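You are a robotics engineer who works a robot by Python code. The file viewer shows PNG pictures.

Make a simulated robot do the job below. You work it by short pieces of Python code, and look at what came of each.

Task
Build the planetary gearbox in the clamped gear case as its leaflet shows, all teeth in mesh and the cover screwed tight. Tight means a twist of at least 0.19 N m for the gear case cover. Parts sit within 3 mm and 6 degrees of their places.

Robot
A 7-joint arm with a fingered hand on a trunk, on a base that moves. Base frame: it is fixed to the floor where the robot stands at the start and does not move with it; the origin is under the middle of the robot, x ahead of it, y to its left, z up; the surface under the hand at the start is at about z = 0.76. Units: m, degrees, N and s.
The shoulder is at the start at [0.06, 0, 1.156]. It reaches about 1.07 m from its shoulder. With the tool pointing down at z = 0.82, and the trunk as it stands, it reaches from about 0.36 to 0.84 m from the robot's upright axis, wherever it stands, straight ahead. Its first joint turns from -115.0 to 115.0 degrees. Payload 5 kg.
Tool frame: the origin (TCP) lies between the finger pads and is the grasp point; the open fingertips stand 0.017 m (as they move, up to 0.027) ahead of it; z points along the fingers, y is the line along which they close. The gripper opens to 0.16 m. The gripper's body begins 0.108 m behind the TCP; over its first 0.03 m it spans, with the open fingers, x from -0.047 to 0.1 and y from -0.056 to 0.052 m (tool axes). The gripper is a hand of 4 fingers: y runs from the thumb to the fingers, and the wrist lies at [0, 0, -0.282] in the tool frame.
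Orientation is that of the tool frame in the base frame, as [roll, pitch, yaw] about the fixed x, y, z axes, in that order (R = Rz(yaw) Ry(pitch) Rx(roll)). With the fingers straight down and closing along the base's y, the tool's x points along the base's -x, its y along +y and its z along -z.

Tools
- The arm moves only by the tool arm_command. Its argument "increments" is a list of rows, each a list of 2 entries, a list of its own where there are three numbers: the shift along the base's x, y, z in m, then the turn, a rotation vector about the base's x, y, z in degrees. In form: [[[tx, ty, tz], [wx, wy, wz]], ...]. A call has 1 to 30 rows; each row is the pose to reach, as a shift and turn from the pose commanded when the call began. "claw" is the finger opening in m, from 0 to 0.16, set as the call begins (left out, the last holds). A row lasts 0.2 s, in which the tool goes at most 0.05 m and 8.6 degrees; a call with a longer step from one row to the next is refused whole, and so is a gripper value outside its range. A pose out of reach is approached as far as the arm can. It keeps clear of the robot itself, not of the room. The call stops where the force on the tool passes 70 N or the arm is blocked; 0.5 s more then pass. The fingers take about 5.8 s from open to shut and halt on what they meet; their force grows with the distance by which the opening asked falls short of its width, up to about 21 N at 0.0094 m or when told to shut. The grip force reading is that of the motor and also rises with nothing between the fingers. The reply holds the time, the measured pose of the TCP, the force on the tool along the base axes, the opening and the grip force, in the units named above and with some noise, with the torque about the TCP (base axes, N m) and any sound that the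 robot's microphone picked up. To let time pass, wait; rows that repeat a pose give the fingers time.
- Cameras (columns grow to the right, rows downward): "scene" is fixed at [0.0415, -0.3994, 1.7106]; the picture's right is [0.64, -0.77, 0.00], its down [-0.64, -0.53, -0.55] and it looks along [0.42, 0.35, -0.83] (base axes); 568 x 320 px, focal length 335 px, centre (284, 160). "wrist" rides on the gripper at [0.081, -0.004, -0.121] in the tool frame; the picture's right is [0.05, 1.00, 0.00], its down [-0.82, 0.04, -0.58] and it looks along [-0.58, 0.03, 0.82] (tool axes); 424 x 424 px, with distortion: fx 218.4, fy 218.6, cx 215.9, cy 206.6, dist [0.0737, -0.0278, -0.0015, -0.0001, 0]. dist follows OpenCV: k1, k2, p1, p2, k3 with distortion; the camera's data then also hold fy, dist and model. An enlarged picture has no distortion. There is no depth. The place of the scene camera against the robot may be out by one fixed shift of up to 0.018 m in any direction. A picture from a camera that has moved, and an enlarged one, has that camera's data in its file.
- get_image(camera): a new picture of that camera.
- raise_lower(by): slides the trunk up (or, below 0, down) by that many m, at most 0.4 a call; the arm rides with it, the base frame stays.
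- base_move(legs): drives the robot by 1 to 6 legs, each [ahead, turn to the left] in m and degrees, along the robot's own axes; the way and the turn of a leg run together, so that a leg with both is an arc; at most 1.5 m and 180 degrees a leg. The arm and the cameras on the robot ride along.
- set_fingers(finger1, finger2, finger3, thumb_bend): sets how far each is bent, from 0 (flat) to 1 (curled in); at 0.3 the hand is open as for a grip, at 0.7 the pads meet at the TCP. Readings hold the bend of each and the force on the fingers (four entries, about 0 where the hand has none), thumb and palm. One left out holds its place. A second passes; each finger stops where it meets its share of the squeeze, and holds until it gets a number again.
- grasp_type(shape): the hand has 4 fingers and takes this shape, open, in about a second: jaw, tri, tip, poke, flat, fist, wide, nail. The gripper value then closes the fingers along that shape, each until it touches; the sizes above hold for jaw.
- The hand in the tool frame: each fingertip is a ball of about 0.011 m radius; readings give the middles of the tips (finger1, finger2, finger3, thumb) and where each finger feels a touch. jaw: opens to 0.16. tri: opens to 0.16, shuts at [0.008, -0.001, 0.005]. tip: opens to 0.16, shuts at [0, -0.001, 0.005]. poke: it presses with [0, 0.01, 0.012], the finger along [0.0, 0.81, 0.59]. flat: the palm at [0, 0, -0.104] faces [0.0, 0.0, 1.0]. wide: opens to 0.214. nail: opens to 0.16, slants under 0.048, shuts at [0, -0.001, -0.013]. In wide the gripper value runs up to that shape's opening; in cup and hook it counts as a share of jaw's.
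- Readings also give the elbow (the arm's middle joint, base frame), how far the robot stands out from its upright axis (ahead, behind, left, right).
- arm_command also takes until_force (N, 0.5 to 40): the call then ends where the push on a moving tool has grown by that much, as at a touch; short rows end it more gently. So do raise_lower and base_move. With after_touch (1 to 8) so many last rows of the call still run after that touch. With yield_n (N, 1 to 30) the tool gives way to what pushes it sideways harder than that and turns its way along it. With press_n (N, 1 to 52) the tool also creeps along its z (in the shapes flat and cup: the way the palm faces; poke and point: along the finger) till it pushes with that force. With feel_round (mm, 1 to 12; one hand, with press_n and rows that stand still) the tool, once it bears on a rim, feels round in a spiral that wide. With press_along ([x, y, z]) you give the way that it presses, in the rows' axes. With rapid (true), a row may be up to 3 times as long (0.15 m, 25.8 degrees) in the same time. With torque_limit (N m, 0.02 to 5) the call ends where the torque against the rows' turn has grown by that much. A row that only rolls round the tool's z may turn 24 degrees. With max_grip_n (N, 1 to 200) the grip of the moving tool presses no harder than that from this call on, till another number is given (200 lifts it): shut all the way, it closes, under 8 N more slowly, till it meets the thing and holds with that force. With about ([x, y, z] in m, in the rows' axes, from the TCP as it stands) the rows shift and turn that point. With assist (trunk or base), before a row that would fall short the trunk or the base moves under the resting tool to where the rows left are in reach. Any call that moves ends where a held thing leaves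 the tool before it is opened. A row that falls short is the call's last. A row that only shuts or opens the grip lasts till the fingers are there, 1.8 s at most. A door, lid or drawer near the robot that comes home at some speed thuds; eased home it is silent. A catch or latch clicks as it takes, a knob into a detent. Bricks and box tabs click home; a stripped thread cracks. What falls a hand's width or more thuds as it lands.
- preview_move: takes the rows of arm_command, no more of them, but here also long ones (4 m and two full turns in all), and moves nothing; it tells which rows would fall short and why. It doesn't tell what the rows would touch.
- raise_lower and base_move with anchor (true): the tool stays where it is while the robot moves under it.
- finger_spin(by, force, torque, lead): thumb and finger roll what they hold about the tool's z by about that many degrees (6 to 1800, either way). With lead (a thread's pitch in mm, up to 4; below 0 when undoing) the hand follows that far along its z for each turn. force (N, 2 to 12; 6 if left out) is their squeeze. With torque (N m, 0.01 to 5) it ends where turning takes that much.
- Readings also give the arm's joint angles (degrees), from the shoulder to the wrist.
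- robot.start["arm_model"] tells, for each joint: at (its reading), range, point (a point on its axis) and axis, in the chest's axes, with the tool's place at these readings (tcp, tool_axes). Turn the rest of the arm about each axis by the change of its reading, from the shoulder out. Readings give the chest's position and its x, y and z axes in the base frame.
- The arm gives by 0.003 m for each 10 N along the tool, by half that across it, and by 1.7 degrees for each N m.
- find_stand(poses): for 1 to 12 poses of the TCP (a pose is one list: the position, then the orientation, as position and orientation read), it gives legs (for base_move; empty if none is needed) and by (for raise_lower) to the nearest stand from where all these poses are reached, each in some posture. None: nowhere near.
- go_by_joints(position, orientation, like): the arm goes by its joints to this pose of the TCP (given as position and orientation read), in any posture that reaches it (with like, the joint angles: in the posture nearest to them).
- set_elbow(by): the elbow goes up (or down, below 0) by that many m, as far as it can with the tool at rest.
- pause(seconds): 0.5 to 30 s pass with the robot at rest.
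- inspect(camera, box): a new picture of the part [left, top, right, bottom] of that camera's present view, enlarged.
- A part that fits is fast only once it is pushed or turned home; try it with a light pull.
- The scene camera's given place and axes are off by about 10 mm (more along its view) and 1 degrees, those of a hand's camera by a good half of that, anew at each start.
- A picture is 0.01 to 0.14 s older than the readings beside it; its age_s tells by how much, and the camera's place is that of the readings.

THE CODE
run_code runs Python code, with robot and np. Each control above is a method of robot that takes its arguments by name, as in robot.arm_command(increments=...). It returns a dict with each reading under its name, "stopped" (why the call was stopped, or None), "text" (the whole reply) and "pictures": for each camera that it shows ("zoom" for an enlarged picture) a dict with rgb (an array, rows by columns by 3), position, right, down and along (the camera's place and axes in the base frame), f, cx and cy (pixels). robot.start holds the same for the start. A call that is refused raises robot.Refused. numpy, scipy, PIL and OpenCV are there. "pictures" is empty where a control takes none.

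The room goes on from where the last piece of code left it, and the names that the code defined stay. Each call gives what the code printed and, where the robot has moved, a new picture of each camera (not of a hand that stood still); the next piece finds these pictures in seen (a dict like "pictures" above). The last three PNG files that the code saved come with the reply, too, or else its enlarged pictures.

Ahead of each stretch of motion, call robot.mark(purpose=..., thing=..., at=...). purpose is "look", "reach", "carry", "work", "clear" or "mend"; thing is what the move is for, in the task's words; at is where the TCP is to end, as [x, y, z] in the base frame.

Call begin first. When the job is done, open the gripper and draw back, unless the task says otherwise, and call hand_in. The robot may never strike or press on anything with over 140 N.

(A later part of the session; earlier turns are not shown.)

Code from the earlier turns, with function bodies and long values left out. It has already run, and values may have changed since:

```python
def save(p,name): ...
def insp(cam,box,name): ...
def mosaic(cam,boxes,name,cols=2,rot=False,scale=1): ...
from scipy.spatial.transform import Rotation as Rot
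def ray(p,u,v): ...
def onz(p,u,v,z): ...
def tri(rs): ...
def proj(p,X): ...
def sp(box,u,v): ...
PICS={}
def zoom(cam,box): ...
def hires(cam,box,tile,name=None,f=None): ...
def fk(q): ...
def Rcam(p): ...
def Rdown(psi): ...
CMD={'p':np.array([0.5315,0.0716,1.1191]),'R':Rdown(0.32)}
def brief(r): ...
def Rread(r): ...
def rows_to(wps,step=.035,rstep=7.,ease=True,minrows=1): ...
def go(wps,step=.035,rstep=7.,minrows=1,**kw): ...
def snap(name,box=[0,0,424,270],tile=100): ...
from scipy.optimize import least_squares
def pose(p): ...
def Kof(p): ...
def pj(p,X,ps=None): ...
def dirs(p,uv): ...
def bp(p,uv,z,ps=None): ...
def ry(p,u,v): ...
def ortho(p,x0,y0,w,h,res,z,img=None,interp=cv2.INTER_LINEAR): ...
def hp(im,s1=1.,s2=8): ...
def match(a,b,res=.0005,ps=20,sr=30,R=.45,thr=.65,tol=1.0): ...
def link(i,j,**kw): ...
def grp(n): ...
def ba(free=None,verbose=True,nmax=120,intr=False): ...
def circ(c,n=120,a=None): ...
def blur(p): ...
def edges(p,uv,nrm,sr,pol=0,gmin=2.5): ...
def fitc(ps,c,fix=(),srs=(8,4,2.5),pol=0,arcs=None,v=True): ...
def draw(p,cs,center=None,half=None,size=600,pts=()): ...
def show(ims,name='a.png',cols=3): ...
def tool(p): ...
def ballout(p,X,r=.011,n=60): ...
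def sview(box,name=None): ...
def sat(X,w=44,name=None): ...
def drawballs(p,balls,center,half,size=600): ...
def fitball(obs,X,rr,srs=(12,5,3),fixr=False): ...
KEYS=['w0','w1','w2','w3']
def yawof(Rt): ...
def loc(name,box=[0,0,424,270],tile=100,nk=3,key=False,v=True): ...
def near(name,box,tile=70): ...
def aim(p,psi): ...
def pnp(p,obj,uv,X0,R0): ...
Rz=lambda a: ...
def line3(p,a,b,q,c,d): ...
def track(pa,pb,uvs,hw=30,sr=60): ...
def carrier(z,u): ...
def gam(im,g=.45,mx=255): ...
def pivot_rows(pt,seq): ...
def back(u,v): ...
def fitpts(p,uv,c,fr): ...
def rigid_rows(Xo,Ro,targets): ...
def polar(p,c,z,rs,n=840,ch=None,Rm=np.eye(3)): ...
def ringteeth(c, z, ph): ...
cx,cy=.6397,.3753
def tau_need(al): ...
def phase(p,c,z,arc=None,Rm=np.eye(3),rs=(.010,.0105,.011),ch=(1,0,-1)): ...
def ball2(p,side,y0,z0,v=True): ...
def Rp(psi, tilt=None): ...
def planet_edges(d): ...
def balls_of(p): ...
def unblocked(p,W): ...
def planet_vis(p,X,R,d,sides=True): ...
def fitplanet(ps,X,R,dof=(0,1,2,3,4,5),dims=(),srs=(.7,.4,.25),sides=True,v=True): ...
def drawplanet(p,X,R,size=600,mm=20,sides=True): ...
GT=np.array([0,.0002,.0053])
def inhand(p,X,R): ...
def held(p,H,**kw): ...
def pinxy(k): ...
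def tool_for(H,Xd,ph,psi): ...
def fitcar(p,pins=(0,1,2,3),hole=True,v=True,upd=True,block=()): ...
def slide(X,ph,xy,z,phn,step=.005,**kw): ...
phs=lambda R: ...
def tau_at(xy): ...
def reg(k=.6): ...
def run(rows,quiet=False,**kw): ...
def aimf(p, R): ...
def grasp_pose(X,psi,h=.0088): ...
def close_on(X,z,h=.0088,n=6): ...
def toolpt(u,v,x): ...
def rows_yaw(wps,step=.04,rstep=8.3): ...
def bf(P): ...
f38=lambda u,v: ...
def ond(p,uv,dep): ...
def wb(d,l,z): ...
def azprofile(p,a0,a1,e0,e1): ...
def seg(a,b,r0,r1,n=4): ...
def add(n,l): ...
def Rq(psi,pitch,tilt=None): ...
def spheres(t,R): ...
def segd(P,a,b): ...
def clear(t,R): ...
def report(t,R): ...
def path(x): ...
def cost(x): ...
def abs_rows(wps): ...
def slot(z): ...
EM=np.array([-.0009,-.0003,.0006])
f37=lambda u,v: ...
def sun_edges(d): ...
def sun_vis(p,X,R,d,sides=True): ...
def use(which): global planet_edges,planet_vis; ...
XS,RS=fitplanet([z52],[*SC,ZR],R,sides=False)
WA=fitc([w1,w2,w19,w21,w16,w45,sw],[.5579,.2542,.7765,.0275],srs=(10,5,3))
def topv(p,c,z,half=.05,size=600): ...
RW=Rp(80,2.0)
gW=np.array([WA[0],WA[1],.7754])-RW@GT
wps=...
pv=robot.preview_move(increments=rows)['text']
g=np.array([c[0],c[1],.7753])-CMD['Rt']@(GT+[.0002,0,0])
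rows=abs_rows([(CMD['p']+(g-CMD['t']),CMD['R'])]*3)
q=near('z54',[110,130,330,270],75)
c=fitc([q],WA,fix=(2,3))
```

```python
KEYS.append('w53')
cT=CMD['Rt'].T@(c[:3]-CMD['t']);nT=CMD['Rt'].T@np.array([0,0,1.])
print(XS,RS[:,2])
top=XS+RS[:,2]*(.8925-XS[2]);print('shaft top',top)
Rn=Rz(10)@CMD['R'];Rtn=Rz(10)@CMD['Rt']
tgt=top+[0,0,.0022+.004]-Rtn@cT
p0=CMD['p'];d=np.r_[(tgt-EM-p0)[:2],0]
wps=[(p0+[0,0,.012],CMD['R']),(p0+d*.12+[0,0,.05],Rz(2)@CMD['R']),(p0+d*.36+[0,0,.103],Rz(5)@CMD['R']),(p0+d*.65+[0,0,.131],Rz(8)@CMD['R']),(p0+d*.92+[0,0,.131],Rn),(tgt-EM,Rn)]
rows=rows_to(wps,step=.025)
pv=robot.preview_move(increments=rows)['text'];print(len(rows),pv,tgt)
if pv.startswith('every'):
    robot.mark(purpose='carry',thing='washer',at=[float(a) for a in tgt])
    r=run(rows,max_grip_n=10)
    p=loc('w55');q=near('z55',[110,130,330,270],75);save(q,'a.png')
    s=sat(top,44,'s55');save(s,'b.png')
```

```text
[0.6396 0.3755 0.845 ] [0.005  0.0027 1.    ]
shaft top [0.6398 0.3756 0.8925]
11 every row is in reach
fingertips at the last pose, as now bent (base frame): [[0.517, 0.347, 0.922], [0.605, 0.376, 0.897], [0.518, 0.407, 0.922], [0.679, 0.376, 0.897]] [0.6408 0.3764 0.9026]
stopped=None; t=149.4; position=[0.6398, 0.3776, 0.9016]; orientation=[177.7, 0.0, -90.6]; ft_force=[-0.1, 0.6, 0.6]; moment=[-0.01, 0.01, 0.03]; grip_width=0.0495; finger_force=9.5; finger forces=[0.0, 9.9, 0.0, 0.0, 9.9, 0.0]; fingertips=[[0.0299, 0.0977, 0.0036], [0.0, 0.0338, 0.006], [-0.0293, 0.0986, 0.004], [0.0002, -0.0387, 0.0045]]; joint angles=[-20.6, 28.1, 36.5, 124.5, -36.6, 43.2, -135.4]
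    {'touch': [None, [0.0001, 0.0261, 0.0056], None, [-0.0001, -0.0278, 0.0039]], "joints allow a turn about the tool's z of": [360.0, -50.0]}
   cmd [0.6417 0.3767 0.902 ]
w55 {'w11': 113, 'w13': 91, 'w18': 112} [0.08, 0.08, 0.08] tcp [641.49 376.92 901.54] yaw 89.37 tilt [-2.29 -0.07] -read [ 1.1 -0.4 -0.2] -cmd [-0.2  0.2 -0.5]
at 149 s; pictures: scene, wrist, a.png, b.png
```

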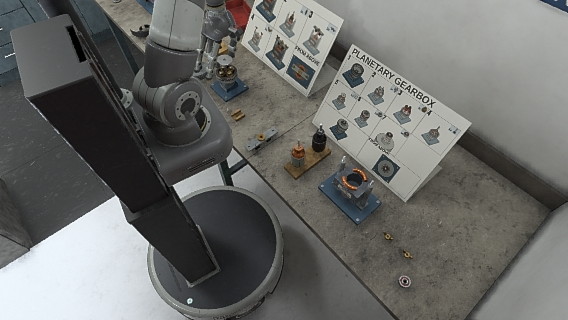

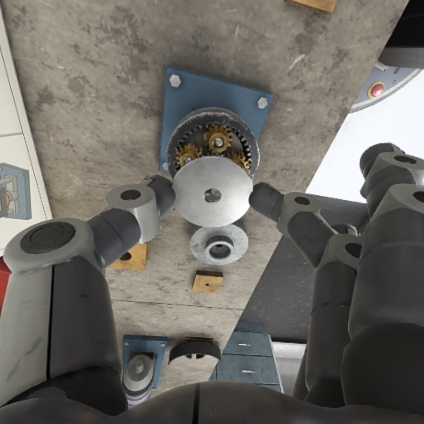

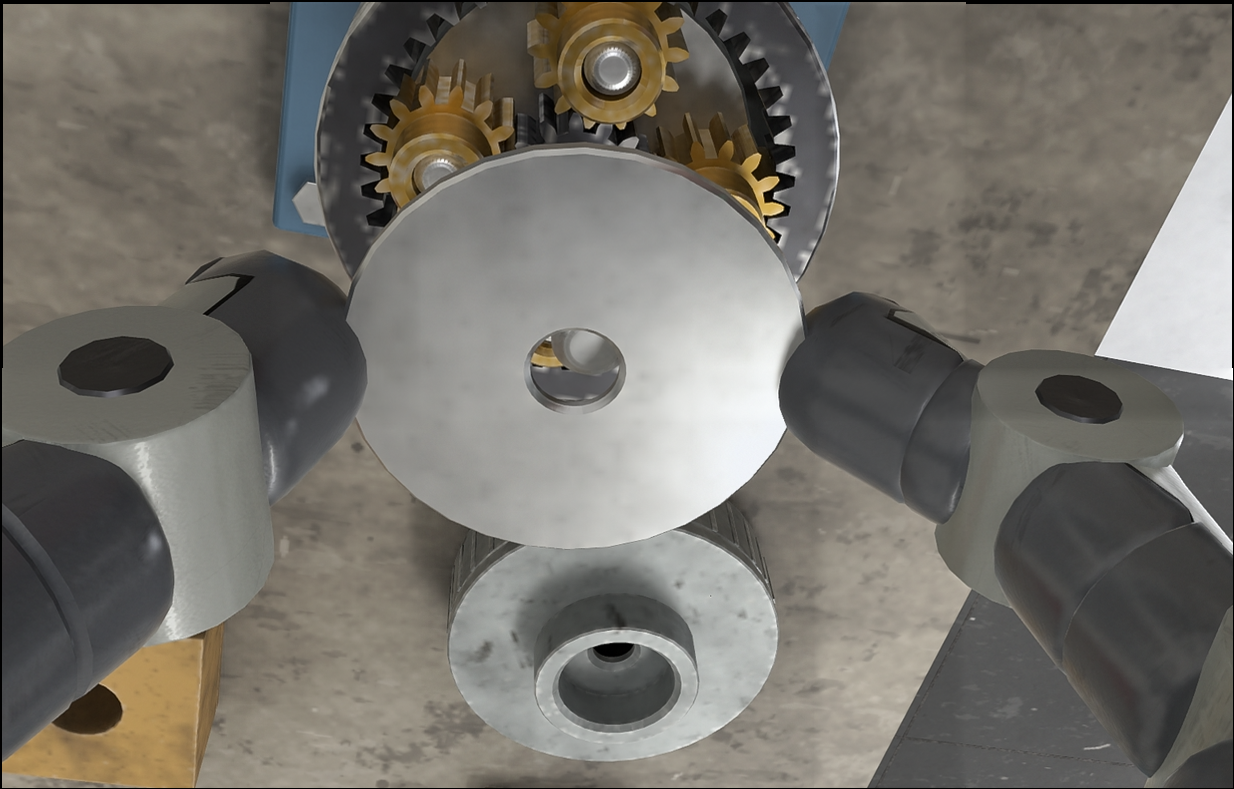

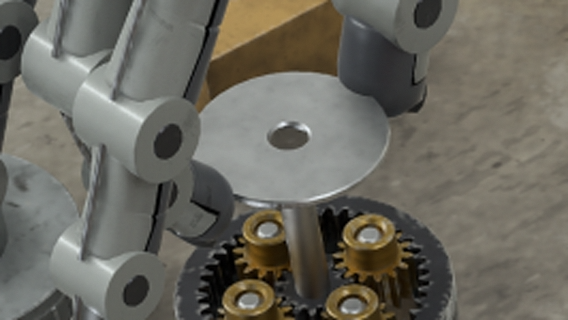

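```python
def circ3(X,n,r,dz,a):
    n=n/np.linalg.norm(n);u=np.cross([0,1,0],n);u/=np.linalg.norm(u);v=np.cross(n,u)
    return X+n*dz+r*(np.outer(np.cos(a),u)+np.outer(np.sin(a),v))
def fitbody(items,X,n,free=(0,1,2,3,4),srs=(8,4,2.5),v=True):
    """items: (pic,r,dz,arcs); rigid body of coaxial circles"""
    x0=np.r_[np.array(X)*1e3,np.degrees(np.array(n[:2])/n[2])];free=list(free)
    un=lambda x:(x[:3]*1e-3,np.r_[np.radians(x[3:]),1.])
    for sr in srs:
        obs=[];X,n=un(x0)
        for p,r,dz,arcs in items:
            a=np.linspace(0,2*np.pi,180,endpoint=False) if arcs is None else np.radians(np.concatenate([np.arange(*ar,2.) for ar in np.reshape(arcs,(-1,2))]))
            uv=pj(p,circ3(X,n,r,dz,a));t=pj(p,circ3(X,n,r,dz,a+.01))-uv;nr=np.c_[t[:,1],-t[:,0]];nr/=np.linalg.norm(nr,axis=1)[:,None]
            e,ok=edges(p,uv,nr,sr,0);obs.append((p,r,dz,a[ok],e[ok],nr[ok]))
        def f(d):
            x=x0.copy();x[free]+=d;X,n=un(x)
            return np.concatenate([((pj(p,circ3(X,n,r,dz,a))-e)*nr).sum(1) for p,r,dz,a,e,nr in obs])
        s=least_squares(f,np.zeros(len(free)),loss='cauchy',f_scale=max(.6,sr/5));x0[free]+=s.x
    if v: print('body',np.round(x0,2),'n',len(s.fun),'med',np.round(np.median(abs(s.fun)),2))
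    X,n=un(x0);return X,n/np.linalg.norm(n)
q4=PICS['z54']
h=fitc([q4],[*c[:3],.0061],fix=(2,),srs=(4,2.5))
fitbody([(q4,.02746,0,[[20,150],[200,330]]),(q4,h[3],0,None)],c[:3],[0,0,1],srs=(3,2))
X0=CMD['t']+CMD['Rt']@(cT+[0,-.0012,0]);n0=CMD['Rt']@nT;print(X0,np.degrees(n0[:2]))
XW,nW=fitbody([(q,.02746,0,[[25,155],[205,335]]),(q,h[3],0,None)],X0,n0,srs=(4,3,2))
ct=fitc([q],[*top,.0035],fix=(2,3),arcs=[[-10,120]],srs=(5,3))
show([draw(q,[[*XW,h[3]],[*top,.0035],[top[0],top[1],.891,.005]],size=700),draw(s,[[*XW,.02746],[*XW,h[3]],[*top,.0035]],size=700)],'a.png')
```

```text
circle [558.32 254.85 776.36   6.1 ] n 120 med 0.1
body [558.33 254.91 776.27   0.03   0.03] n 305 med 0.13
[0.6417 0.3761 0.8976] [0.1946 0.4555]
body [641.83 376.2  897.77   1.1   -0.12] n 299 med 0.2
circle [639.59 375.8  892.5    3.5 ] n 37 med 0.12
at 149 s; pictures: a.png
```

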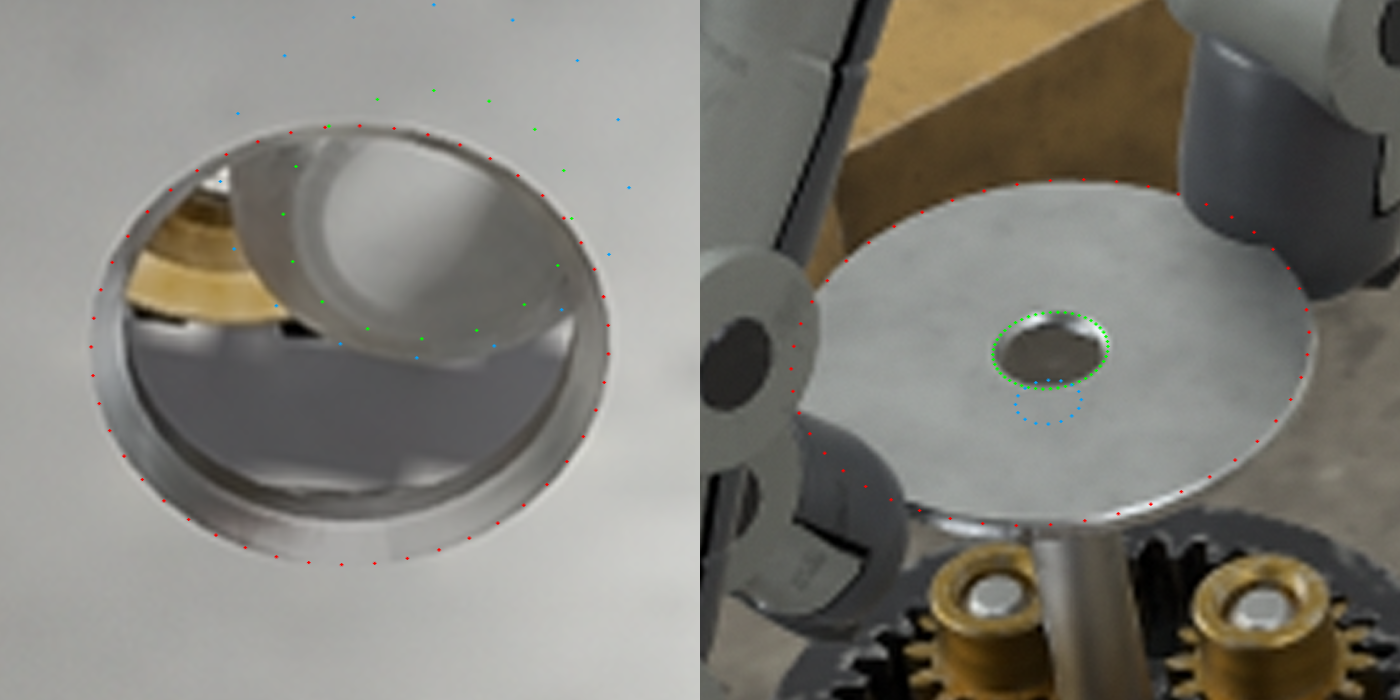

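```python
def level(n):
    ax=np.cross(n,[0,0,1.]);return Rot.from_rotvec(ax).as_matrix()
def bodyrows(X,dR,targets):
    off=CMD['t']-X
    return abs_rows([(np.array(T)+dR@off-CMD['e'],dR@CMD['R']) for T in targets])
dR=level(nW)
xy=np.array([.63965,.37565])
zs=[.8968,.8955,.894,.8925,.891,.889,.886,.882,.877,.872,.867,.863,.8608]
rows=bodyrows(XW,dR,[[*xy,z] for z in zs])
robot.mark(purpose='carry',thing='washer',at=[.6396,.3763,.8646])
r=run(rows,until_force=4)
p=loc('w56');q=near('z56',[110,130,330,270],75);save(q,'a.png')
s=sat([cx,cy,.86],44,'s56');save(s,'b.png')
```

```text
stopped=None; t=152.3; position=[0.6381, 0.3766, 0.8661]; orientation=[178.5, 0.0, -90.6]; ft_force=[0.3, -0.9, 0.1]; moment=[-0.03, -0.01, 0.02]; grip_width=0.0495; finger_force=9.5; finger forces=[0.1, 9.7, 0.0, 0.0, 9.8, 0.0]; fingertips=[[0.0299, 0.0977, 0.0036], [0.0, 0.0338, 0.006], [-0.0293, 0.0986, 0.004], [0.0002, -0.0387, 0.0045]]; joint angles=[-24.2, 31.6, 32.6, 125.9, -40.2, 36.7, -128.6]
    {'touch': [None, [0.0006, 0.0263, 0.0057], None, [0.0001, -0.0269, 0.0048]], "joints allow a turn about the tool's z of": [360.0, -60.0]}
   cmd [0.6394 0.3762 0.8651]
w56 {'w11': 100, 'w13': 83, 'w45': 114} [0.08, 0.08, 0.08] tcp [638.51 376.17 865.64] yaw 89.38 tilt [-1.34  0.08] -read [ 0.  -0.3 -0.1] -cmd [-0.9  0.   0.6]
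at 152 s; pictures: scene, wrist, a.png, b.png
```

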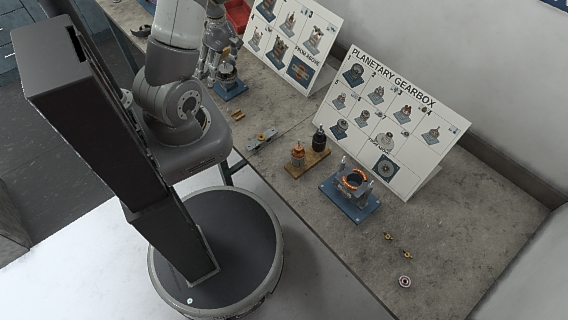

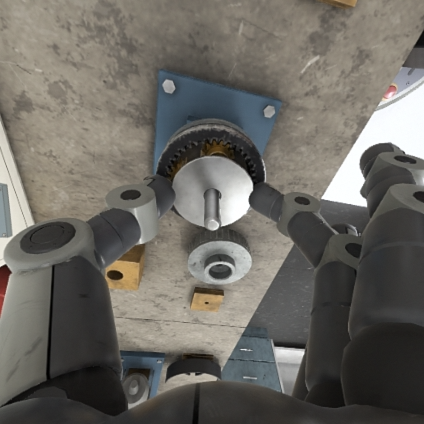

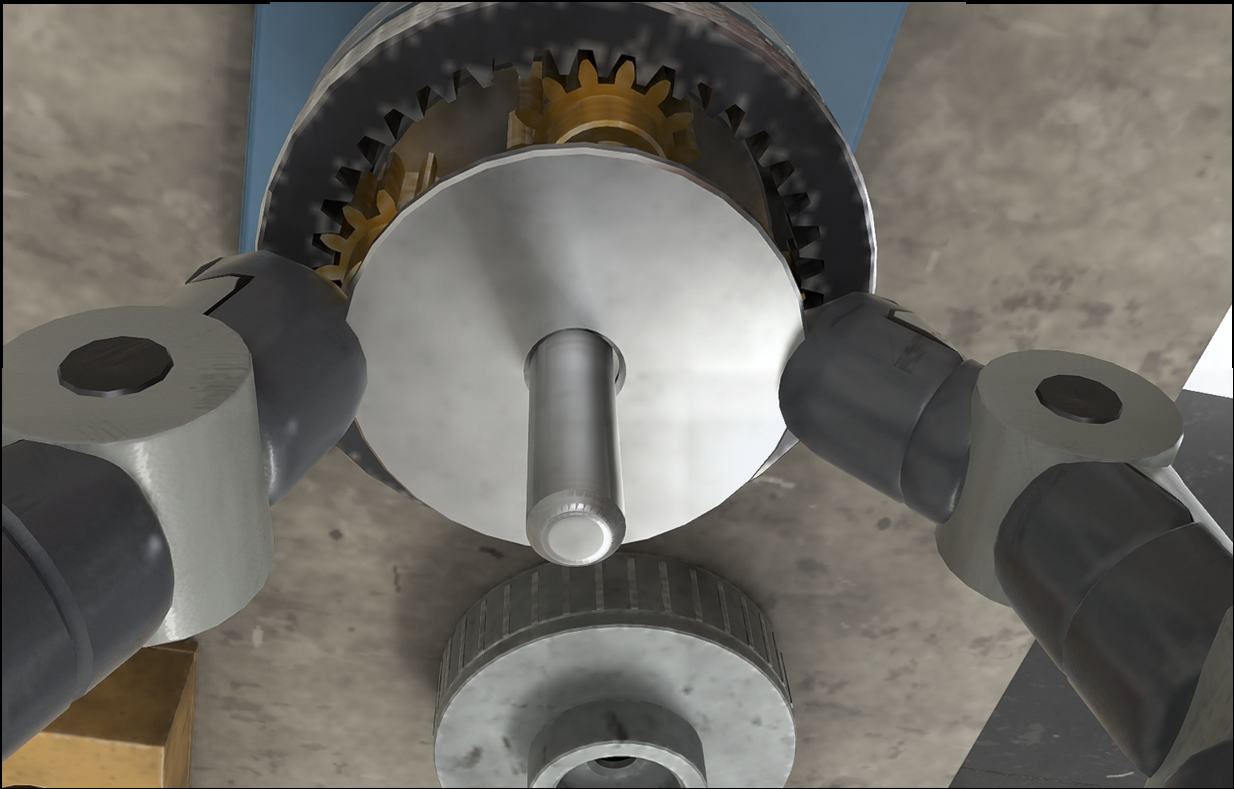

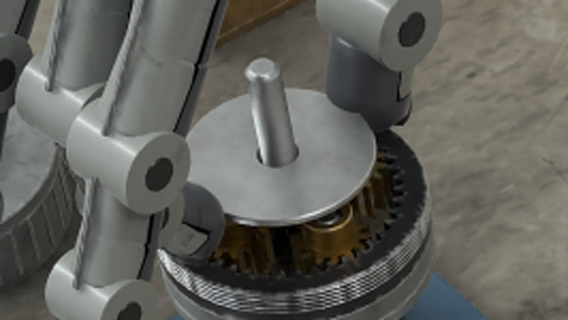

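```python
robot.mark(purpose='clear',thing='washer',at=[float(a) for a in CMD['t']])
r=robot.grasp_type(shape='jaw');brief(r)
p=loc('w57');q=near('z57',[130,100,300,300],70);save(q,'a.png')
s=sat([cx,cy,.85],44,'s57');save(s,'b.png')
XW,nW=fitbody([(q,.02746,0,[[-70,70],[110,290]])],[cx,cy,.856],[0,0,1],srs=(12,6,3,2))
```

```text
stopped=None; t=153.2; position=[0.6383, 0.3766, 0.8664]; orientation=[178.5, 0.0, -90.6]; ft_force=[-0.6, 0.5, -0.3]; moment=[0.03, -0.01, 0.0]; grip_width=0.1599; finger_force=0.0; finger forces=[0.0, 0.0, 0.0, 0.0, 0.0, 0.1]; fingertips=[[0.0295, 0.0912, 0.0055], [-0.0007, 0.0877, 0.0074], [-0.0303, 0.0895, 0.0059], [0.0, -0.0888, 0.0062]]; joint angles=[-24.2, 31.6, 32.6, 125.9, -40.2, 36.7, -128.6]
w57 {'w11': 118, 'w13': 112, 'w45': 119} [0.08, 0.07, 0.09] tcp [638.74 376.19 865.95] yaw 89.37 tilt [-1.31  0.08] -read [ 0.2 -0.3  0. ] -cmd [-0.7  0.   0.9]
body [639.19 374.8  856.91   0.84  -0.54] n 155 med 0.44
at 153 s; pictures: scene, wrist, a.png, b.png
```

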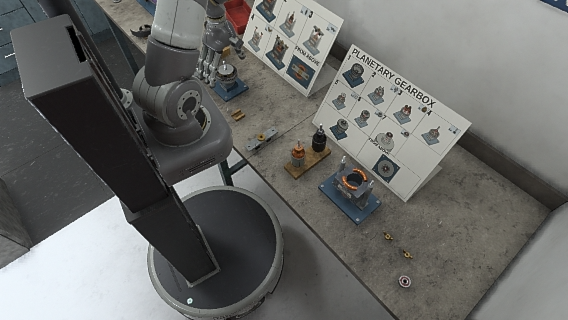

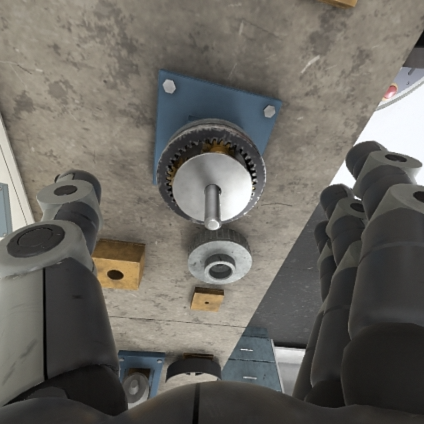

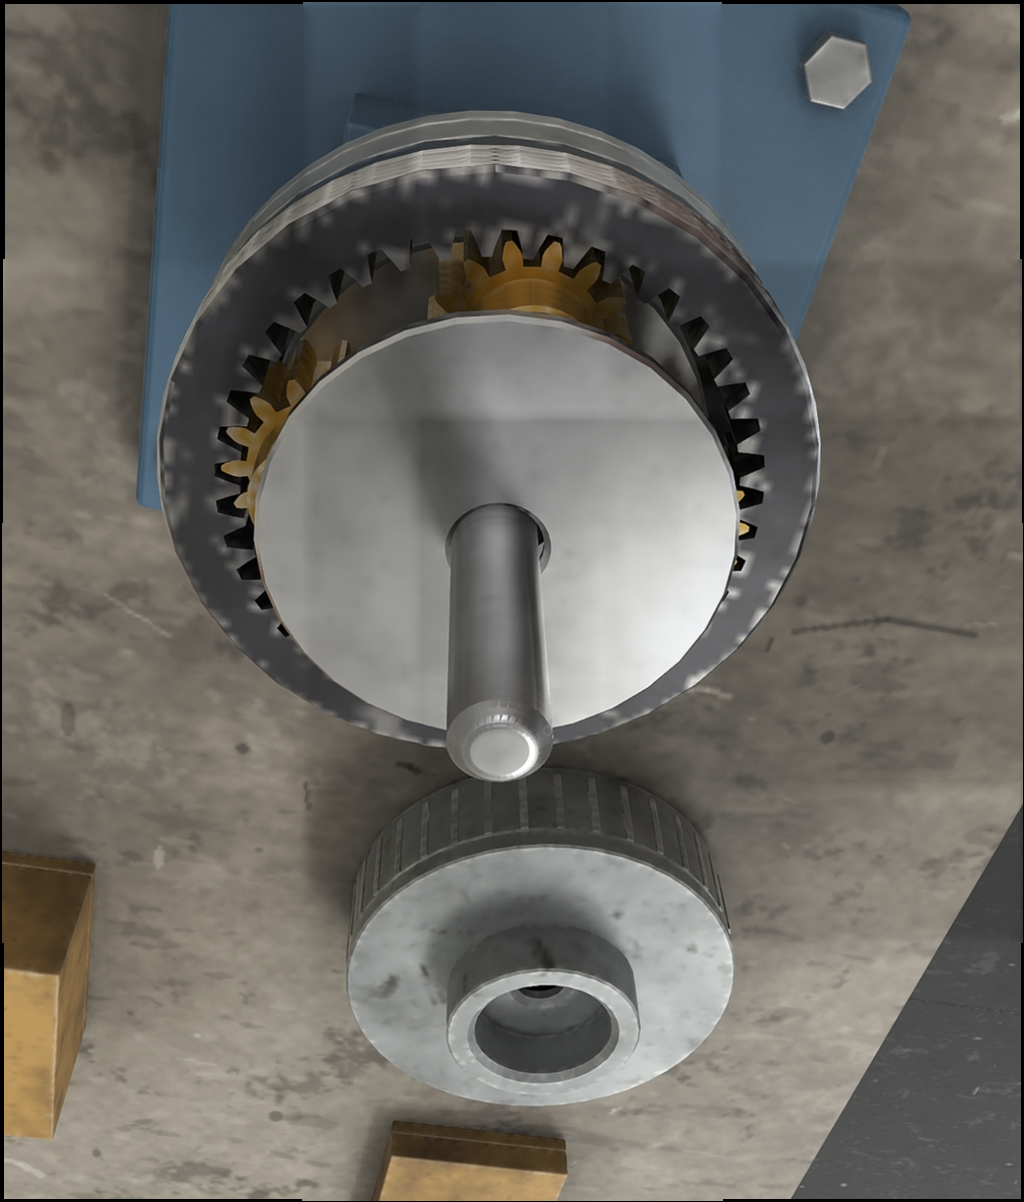

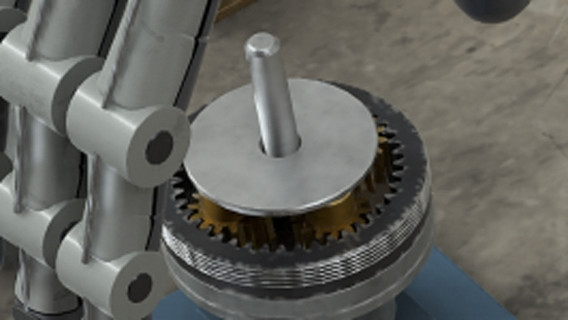

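```python
XW,nW=fitbody([(q,.02746,0,[[-70,70],[110,290]]),(q,.0061,0,[[-60,10],[170,240]])],[cx,cy,.8561],[0,0,1],srs=(3,2))
ks=[]
for k,p in PICS.items():
    if k[0] in 'wz':
        try:
            C,R=pose(p)
            if ((np.array([.6222,.535,.7846])-C)@R)[2]<=0: continue
            u=pj(p,circ([.6222,.535,.7846,.045]));H,W=p['rgb'].shape[:2]
            if u.min()>0 and u[:,0].max()<W and u[:,1].max()<H: ks.append(k)
        except: pass
print(ks)
P=[PICS[k] for k in ['z57','z55','w52']]
CO=fitc(P,[.6222,.535,.7846,.0443]);CB=fitc(P,[*CO[:2],.798,.0213],srs=(5,3,2));CP=fitc(P,[*CB[:3],.0168],srs=(4,3,2))
show([draw(PICS[k],[CO,CB,CP],size=700) for k in ['z57','w52']+[k for k in ks if k in('w2','w3','w4','w46','w47','w9')]][:6],'a.png')
```

```text
body [639.65 376.39 853.63  -0.65  -2.1 ] n 130 med 0.48
['w2', 'w3', 'w11', 'w12', 'w13', 'w14', 'w15', 'w22', 'w25', 'w30', 'w34', 'w36', 'w45', 'w49', 'w50', 'w51', 'w52', 'w55', 'z55', 'z57']
circle [622.28 535.04 785.26  44.04] n 343 med 0.21
circle [622.04 534.78 798.94  21.17] n 326 med 0.38
circle [622.31 535.17 798.68  16.67] n 350 med 0.18
at 153 s; pictures: none, as the robot has not moved
```

```python
q=PICS['z57'];s=PICS['s57']
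cw=fitc([q,s],[cx,cy,.856,.0275],srs=(4,3,2),arcs=[[[-70,70],[110,290]],[[-120,60]]])
ch=fitc([q,s],[cx,cy,.856,.0061],fix=(3,),srs=(4,3,2),arcs=[[[-50,10],[170,230]],[[150,310]]])
show([draw(q,[cw,ch],size=700),draw(s,[cw,ch],size=700),draw(q,[CO,CB,CP],size=700),draw(PICS['w3'],[CO,CB,CP],size=700)],'d.png',2)
```

```text
circle [638.91 375.36 855.85  27.88] n 161 med 0.33
circle [639.51 375.92 855.66   6.1 ] n 70 med 0.29
at 153 s; pictures: d.png
```

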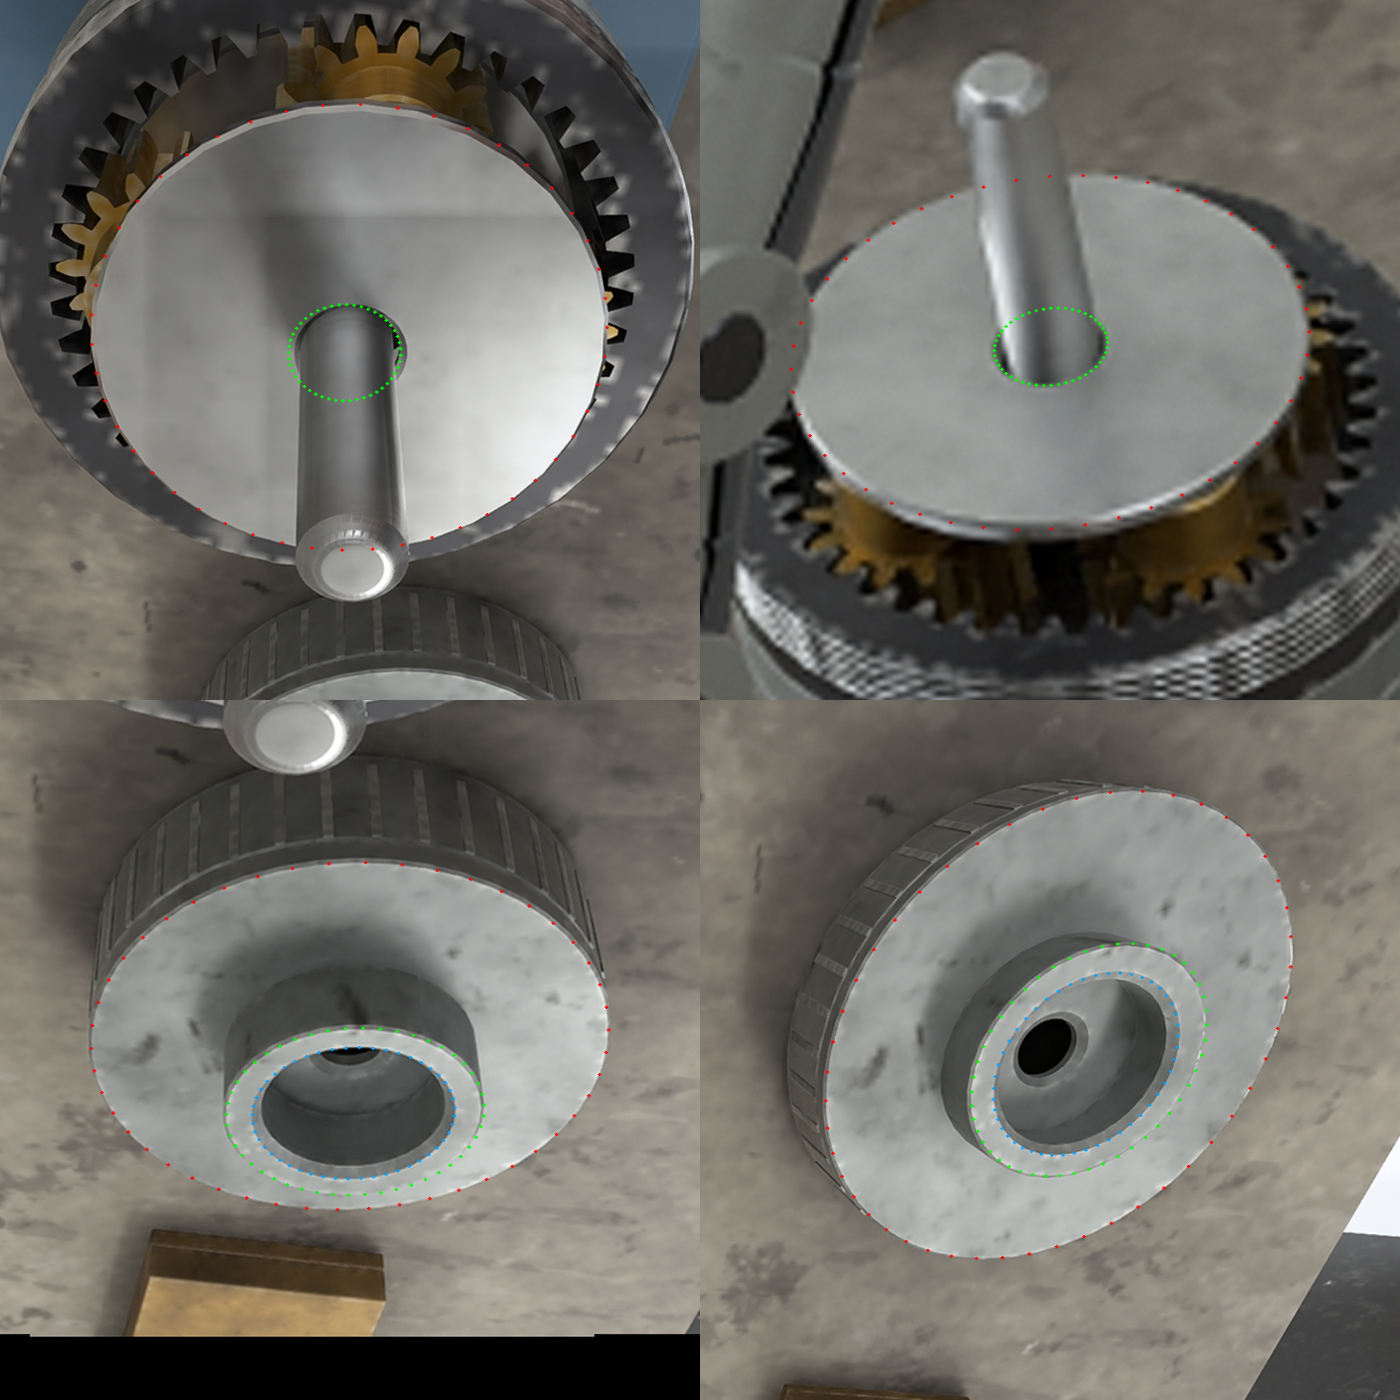

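```python
KEYS.append('w57')
PS=135
gC=np.array([.6223,.5351,.782])
wps=[aimf([.634,.43,.868],Rp(103,.8)),aimf([.626,.505,.850],Rp(125,.2)),aimf([gC[0],gC[1]-.001,.822],PS),aimf(gC+[0,0,.001],PS)]
rows=rows_to(wps,step=.028)
pv=robot.preview_move(increments=rows)['text'];print(len(rows),pv)
# check that the carry back and the turn are in reach as well
w2=wps+[aimf([gC[0],gC[1],.86],PS),aimf([cx,cy+.06,.925],PS),aimf([cx,cy,.925],PS),aimf([cx,cy,.858],PS)]
print(robot.preview_move(increments=abs_rows(w2))['text'])
if pv.startswith('every'):
    robot.mark(purpose='reach',thing='gear case cover',at=[float(a) for a in gC])
    r=run(rows,claw=.106)
    p=loc('w58');q=near('z58',[90,100,350,290],90);save(q,'a.png')
    c=fitc([q],CO,fix=(2,3));print('in tool',CMD['Rt'].T@(c[:3]-CMD['t']))
```

```text
10 every row is in reach
fingertips at the last pose, as now bent (base frame): [[0.579, 0.45, 0.778], [0.56, 0.474, 0.776], [0.537, 0.493, 0.778], [0.686, 0.597, 0.777]]
every row is in reach
fingertips at the last pose, as now bent (base frame): [[0.596, 0.29, 0.853], [0.578, 0.314, 0.851], [0.555, 0.333, 0.853], [0.703, 0.437, 0.852]]
stopped=None; t=155.8; position=[0.6226, 0.5343, 0.7821]; orientation=[179.5, 0.2, -45.6]; ft_force=[0.0, -0.1, -0.2]; moment=[0.02, 0.0, -0.01]; grip_width=0.1052; finger_force=0.0; finger forces=[0.0, 0.0, 0.0, 0.1, 0.0, 0.0]; fingertips=[[0.0306, 0.0635, 0.0064], [0.0002, 0.0623, 0.0068], [-0.0302, 0.0631, 0.0061], [0.0005, -0.0667, 0.0042]]; joint angles=[-42.3, 51.9, 33.6, 107.6, -58.3, 41.9, -148.8]
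    {"joints allow a turn about the tool's z of": [360.0, -30.0]}
   cmd [0.6232 0.5354 0.7824]
w58 {'w10': 31, 'w6': 33, 'w3': 39} [0.11, 0.1, 0.11] tcp [622.13 535.26 782.79] yaw 134.37 tilt [-0.35 -0.2 ] -read [-0.1  0.3  0.4] -cmd [-1.1 -0.1  0.4]
circle [622.21 534.99 785.26  44.04] n 120 med 0.3
in tool [ 0.0002  0.0001 -0.0025]
at 156 s; pictures: scene, wrist, a.png
```

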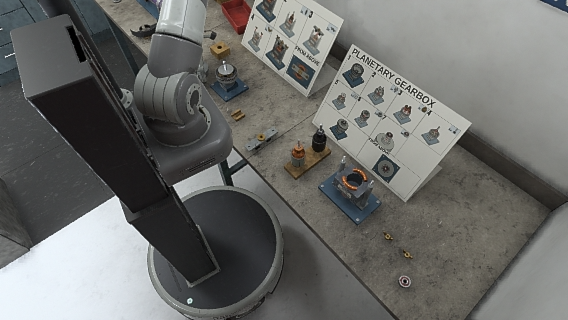

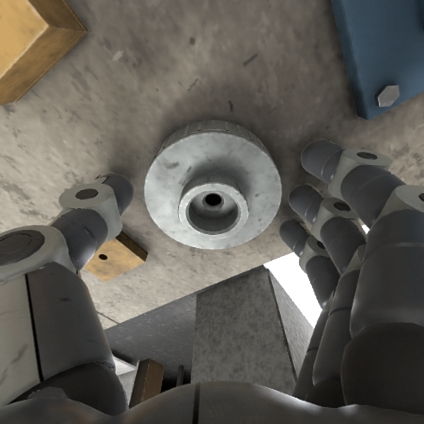

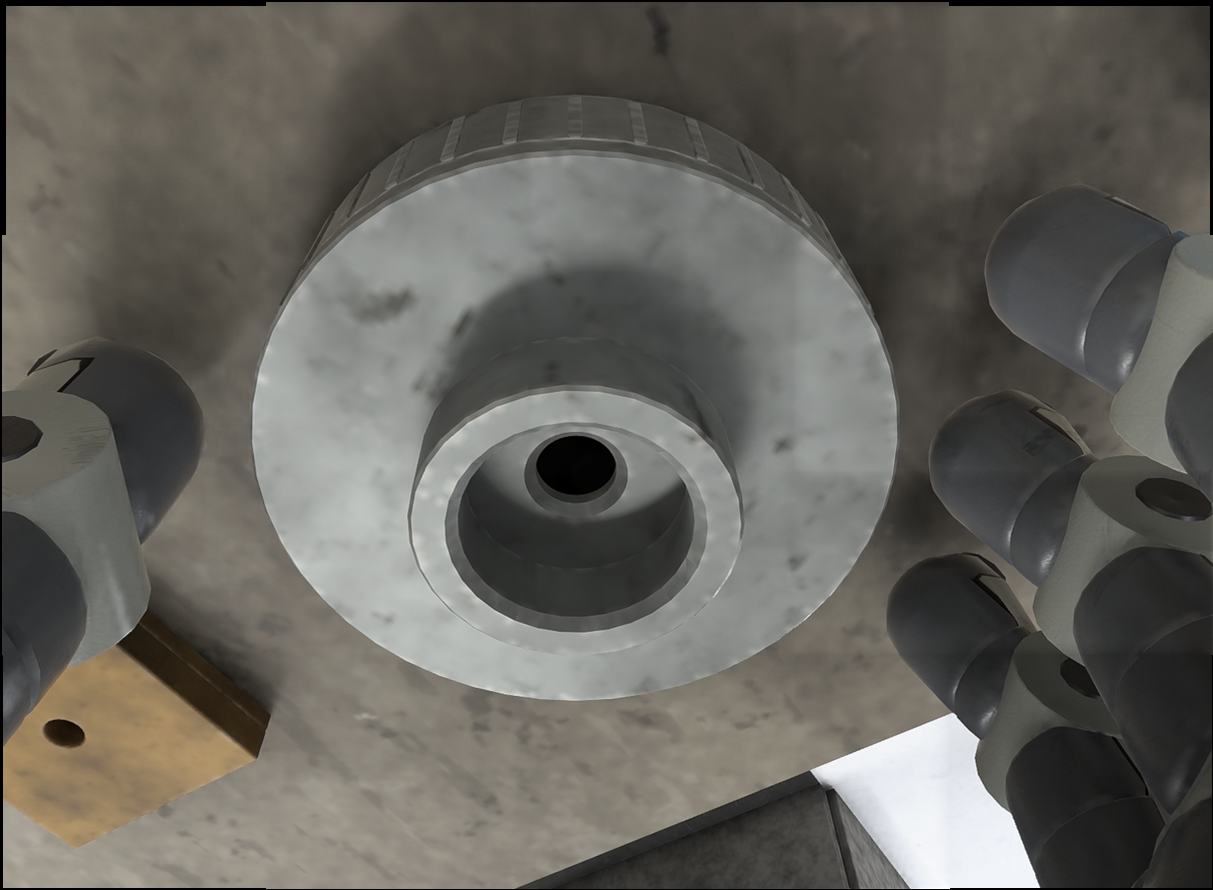

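```python
CO=fitc([PICS[k] for k in ['z57','z58','w3']],CO,srs=(3,2));CP=fitc([PICS[k] for k in ['z57','z58','w3']],CP,srs=(3,2))
CH=fitc([PICS[k] for k in ['z58','w3']],[*CO[:2],.7853,.007],srs=(5,3,2));CH2=fitc([PICS[k] for k in ['z58','w3']],[*CO[:2],.784,.0055],srs=(5,3,2))
rows=abs_rows([(CMD['p']+[0,0,-.001],CMD['R'])]*4)
robot.mark(purpose='reach',thing='gear case cover',at=[float(a) for a in gC])
r=run(rows,claw=0,max_grip_n=14)
p=loc('w59');q=near('z59',[90,100,350,290],90);save(q,'a.png')
def fitcover(q,X,n,srs=(8,4,2.5),arcs=None):
    return fitbody([(q,CO[3],0,arcs),(q,CP[3],CP[2]-CO[2],None)],X,n,srs=srs)
XC,nC=fitcover(q,CO[:3],[0,0,1]);print('in tool',CMD['Rt'].T@(XC-CMD['t']),np.degrees(CMD['Rt'].T@nC)[:2])
```

```text
circle [622.28 534.95 785.34  43.98] n 359 med 0.18
circle [622.32 534.9  798.88  16.7 ] n 360 med 0.13
circle [622.2  535.01 785.16   7.16] n 224 med 0.1
circle [622.21 535.   783.69   5.63] n 238 med 0.1
stopped=None; t=157.1; position=[0.6231, 0.5359, 0.7827]; orientation=[179.6, 0.2, -45.6]; ft_force=[-0.2, -0.5, -0.4]; moment=[-0.05, 0.01, -0.03]; grip_width=0.0832; finger_force=0.0; finger forces=[0.0, 0.2, 0.0, 0.1, 0.7, 0.0]; fingertips=[[0.0298, 0.0483, 0.0053], [-0.0001, 0.0548, 0.0066], [-0.0296, 0.0485, 0.006], [-0.0001, -0.0553, 0.0044]]; joint angles=[-42.4, 52.1, 33.4, 107.5, -58.4, 41.7, -148.6]
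    {'mean force': [0.26, 0.02, -0.09], 'touch': [None, None, None, [0.0017, -0.0452, 0.0044]], "joints allow a turn about the tool's z of": [360.0, -30.0]}
   cmd [0.6232 0.5354 0.7814]
w59 {'w10': 31, 'w6': 29, 'w3': 37} [0.11, 0.07, 0.1] tcp [622.51 535.78 781.22] yaw 134.33 tilt [-0.24 -0.2 ] -read [ 0.3 -0.2 -0.8] -cmd [-0.7  0.4 -0.2]
body [622.85 535.57 785.26  -0.02  -0.02] n 360 med 0.19
in tool [ 0.0004 -0.0001 -0.004 ] [-0.0345  0.3413]
at 157 s; pictures: scene, wrist, a.png
```

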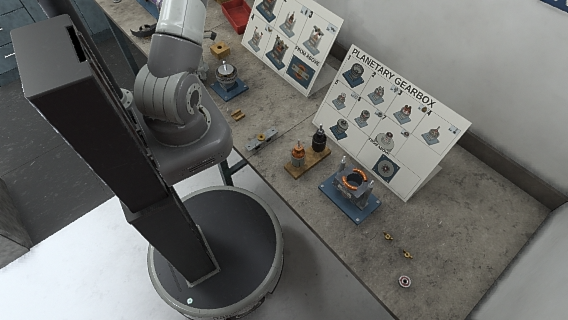

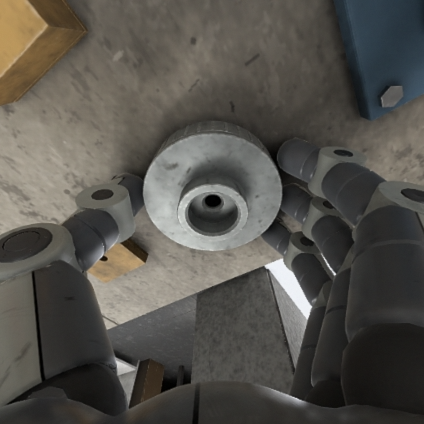

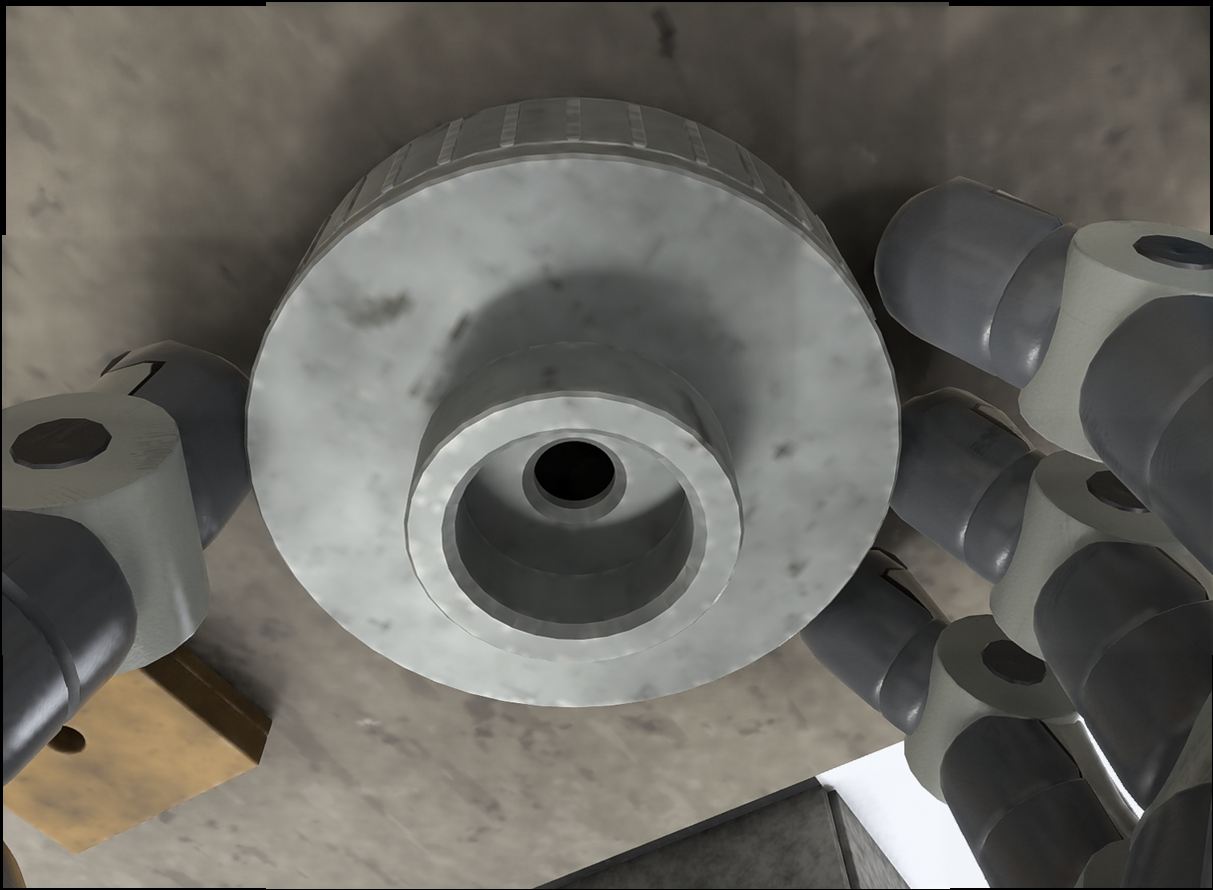

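```python
r=run(abs_rows([(CMD['p'],CMD['R'])]*3),claw=0,max_grip_n=14)
```

```text
stopped=None; t=158.2; position=[0.6229, 0.5357, 0.7826]; orientation=[179.5, 0.2, -45.6]; ft_force=[0.0, -0.5, -0.2]; moment=[-0.03, 0.02, -0.02]; grip_width=0.0771; finger_force=13.6; finger forces=[4.5, 3.4, 4.3, 0.1, 12.4, 0.1]; fingertips=[[0.03, 0.042, 0.0069], [0.0001, 0.0517, 0.0061], [-0.0304, 0.0427, 0.0072], [-0.0001, -0.0553, 0.0044]]; joint angles=[-42.4, 52.1, 33.5, 107.5, -58.4, 41.8, -148.7]
    {'mean force': [-0.17, -0.03, 0.02], 'touch': [[0.0266, 0.0353, 0.0062], [0.0002, 0.0433, 0.0055], [-0.0253, 0.0339, 0.0063], [0.0012, -0.0459, 0.004]], "joints allow a turn about the tool's z of": [360.0, -30.0]}
   cmd [0.6232 0.5354 0.7814]
at 158 s; pictures: scene, wrist
```

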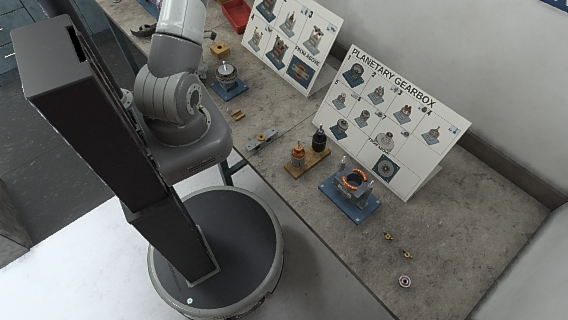

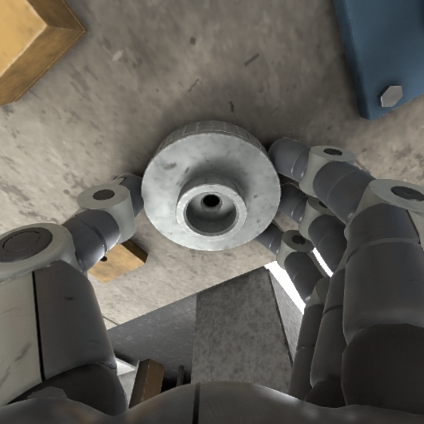

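```python
p=loc('w60');q=near('z60',[90,100,350,290],90)
XC,nC=fitcover(q,XC+CMD['Rt']@[0,-.0015,0],[0,0,1]);cT=CMD['Rt'].T@(XC-CMD['t']);nT=CMD['Rt'].T@nC;print('in tool',cT,np.degrees(nT[:2]))
top=np.array([.6395,.3756,.8925])
dR=level(nC);Rn=dR@CMD['R'];Rtn=dR@CMD['Rt']
tgt=top+[0,0,.011]-Rtn@cT
p0=CMD['p'];d=np.r_[(tgt-EM-p0)[:2],0]
wps=[(p0+[0,0,.015],CMD['R']),(p0+d*.08+[0,0,.06],Rn),(p0+d*.28+[0,0,.118],Rn),(p0+d*.55+[0,0,.146],Rn),(p0+d*.85+[0,0,.144],Rn),(p0+d*.98+[0,0,.131],Rn),(tgt-EM,Rn)]
rows=rows_to(wps,step=.024)
pv=robot.preview_move(increments=rows)['text'];print(len(rows),pv,tgt)
if pv.startswith('every'):
    robot.mark(purpose='carry',thing='gear case cover',at=[float(a) for a in tgt])
    r=run(rows)
    p=loc('w61');q=near('z61',[90,100,350,290],90);save(q,'a.png')
    s=sat([cx,cy,.87],50,'s61');save(s,'b.png')
    XC,nC=fitcover(q,CMD['t']+CMD['Rt']@cT,CMD['Rt']@nT);print('in tool',CMD['Rt'].T@(XC-CMD['t']),np.degrees(CMD['Rt'].T@nC)[:2])
```

```text
w60 {'w10': 31, 'w6': 29, 'w3': 32} [0.1, 0.08, 0.08] tcp [622.35 535.65 781.23] yaw 134.33 tilt [-0.32 -0.28] -read [ 0.4 -0.2 -0.7] -cmd [-0.8  0.3 -0.2]
body [623.5  536.07 785.44  -0.11  -0.1 ] n 356 med 0.19
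in tool [ 0.0005 -0.0011 -0.0042] [-0.0246  0.576 ]
14 every row is in reach
fingertips at the last pose, as now bent (base frame): [[0.63, 0.324, 0.893], [0.601, 0.338, 0.894], [0.588, 0.367, 0.893], [0.678, 0.414, 0.895]] [0.6383 0.3752 0.8993]
stopped=None; t=161.5; position=[0.6381, 0.3752, 0.8989]; orientation=[179.5, 0.2, -45.6]; ft_force=[-0.2, 0.9, -1.0]; moment=[-0.01, -0.01, -0.03]; grip_width=0.0768; finger_force=13.9; finger forces=[4.6, 4.0, 4.5, 0.1, 13.5, 0.1]; fingertips=[[0.03, 0.042, 0.0069], [0.0001, 0.0509, 0.0069], [-0.0303, 0.0413, 0.0071], [-0.0001, -0.0553, 0.0044]]; joint angles=[-9.5, 32.6, 50.3, 126.6, -52.8, 45.6, -166.9]
    {'touch': [[0.0268, 0.0345, 0.0069], [-0.0002, 0.0435, 0.0067], [-0.0263, 0.0341, 0.0069], [0.001, -0.0461, 0.0049]], "joints allow a turn about the tool's z of": [360.0, -10.0]}
   cmd [0.6392 0.3755 0.8987]
w61 {'w57': 99, 'w11': 74, 'w45': 94} [0.09, 0.07, 0.08] tcp [637.78 374.93 898.57] yaw 134.36 tilt [-0.37 -0.17] -read [-0.3 -0.1 -0.6] -cmd [-1.5 -0.5 -0.1]
body [639.07 375.46 902.64  -0.24  -0.29] n 355 med 0.21
in tool [ 0.0005 -0.0013 -0.0041] [-0.0995  0.7495]
at 162 s; pictures: scene, wrist, a.png, b.png
```

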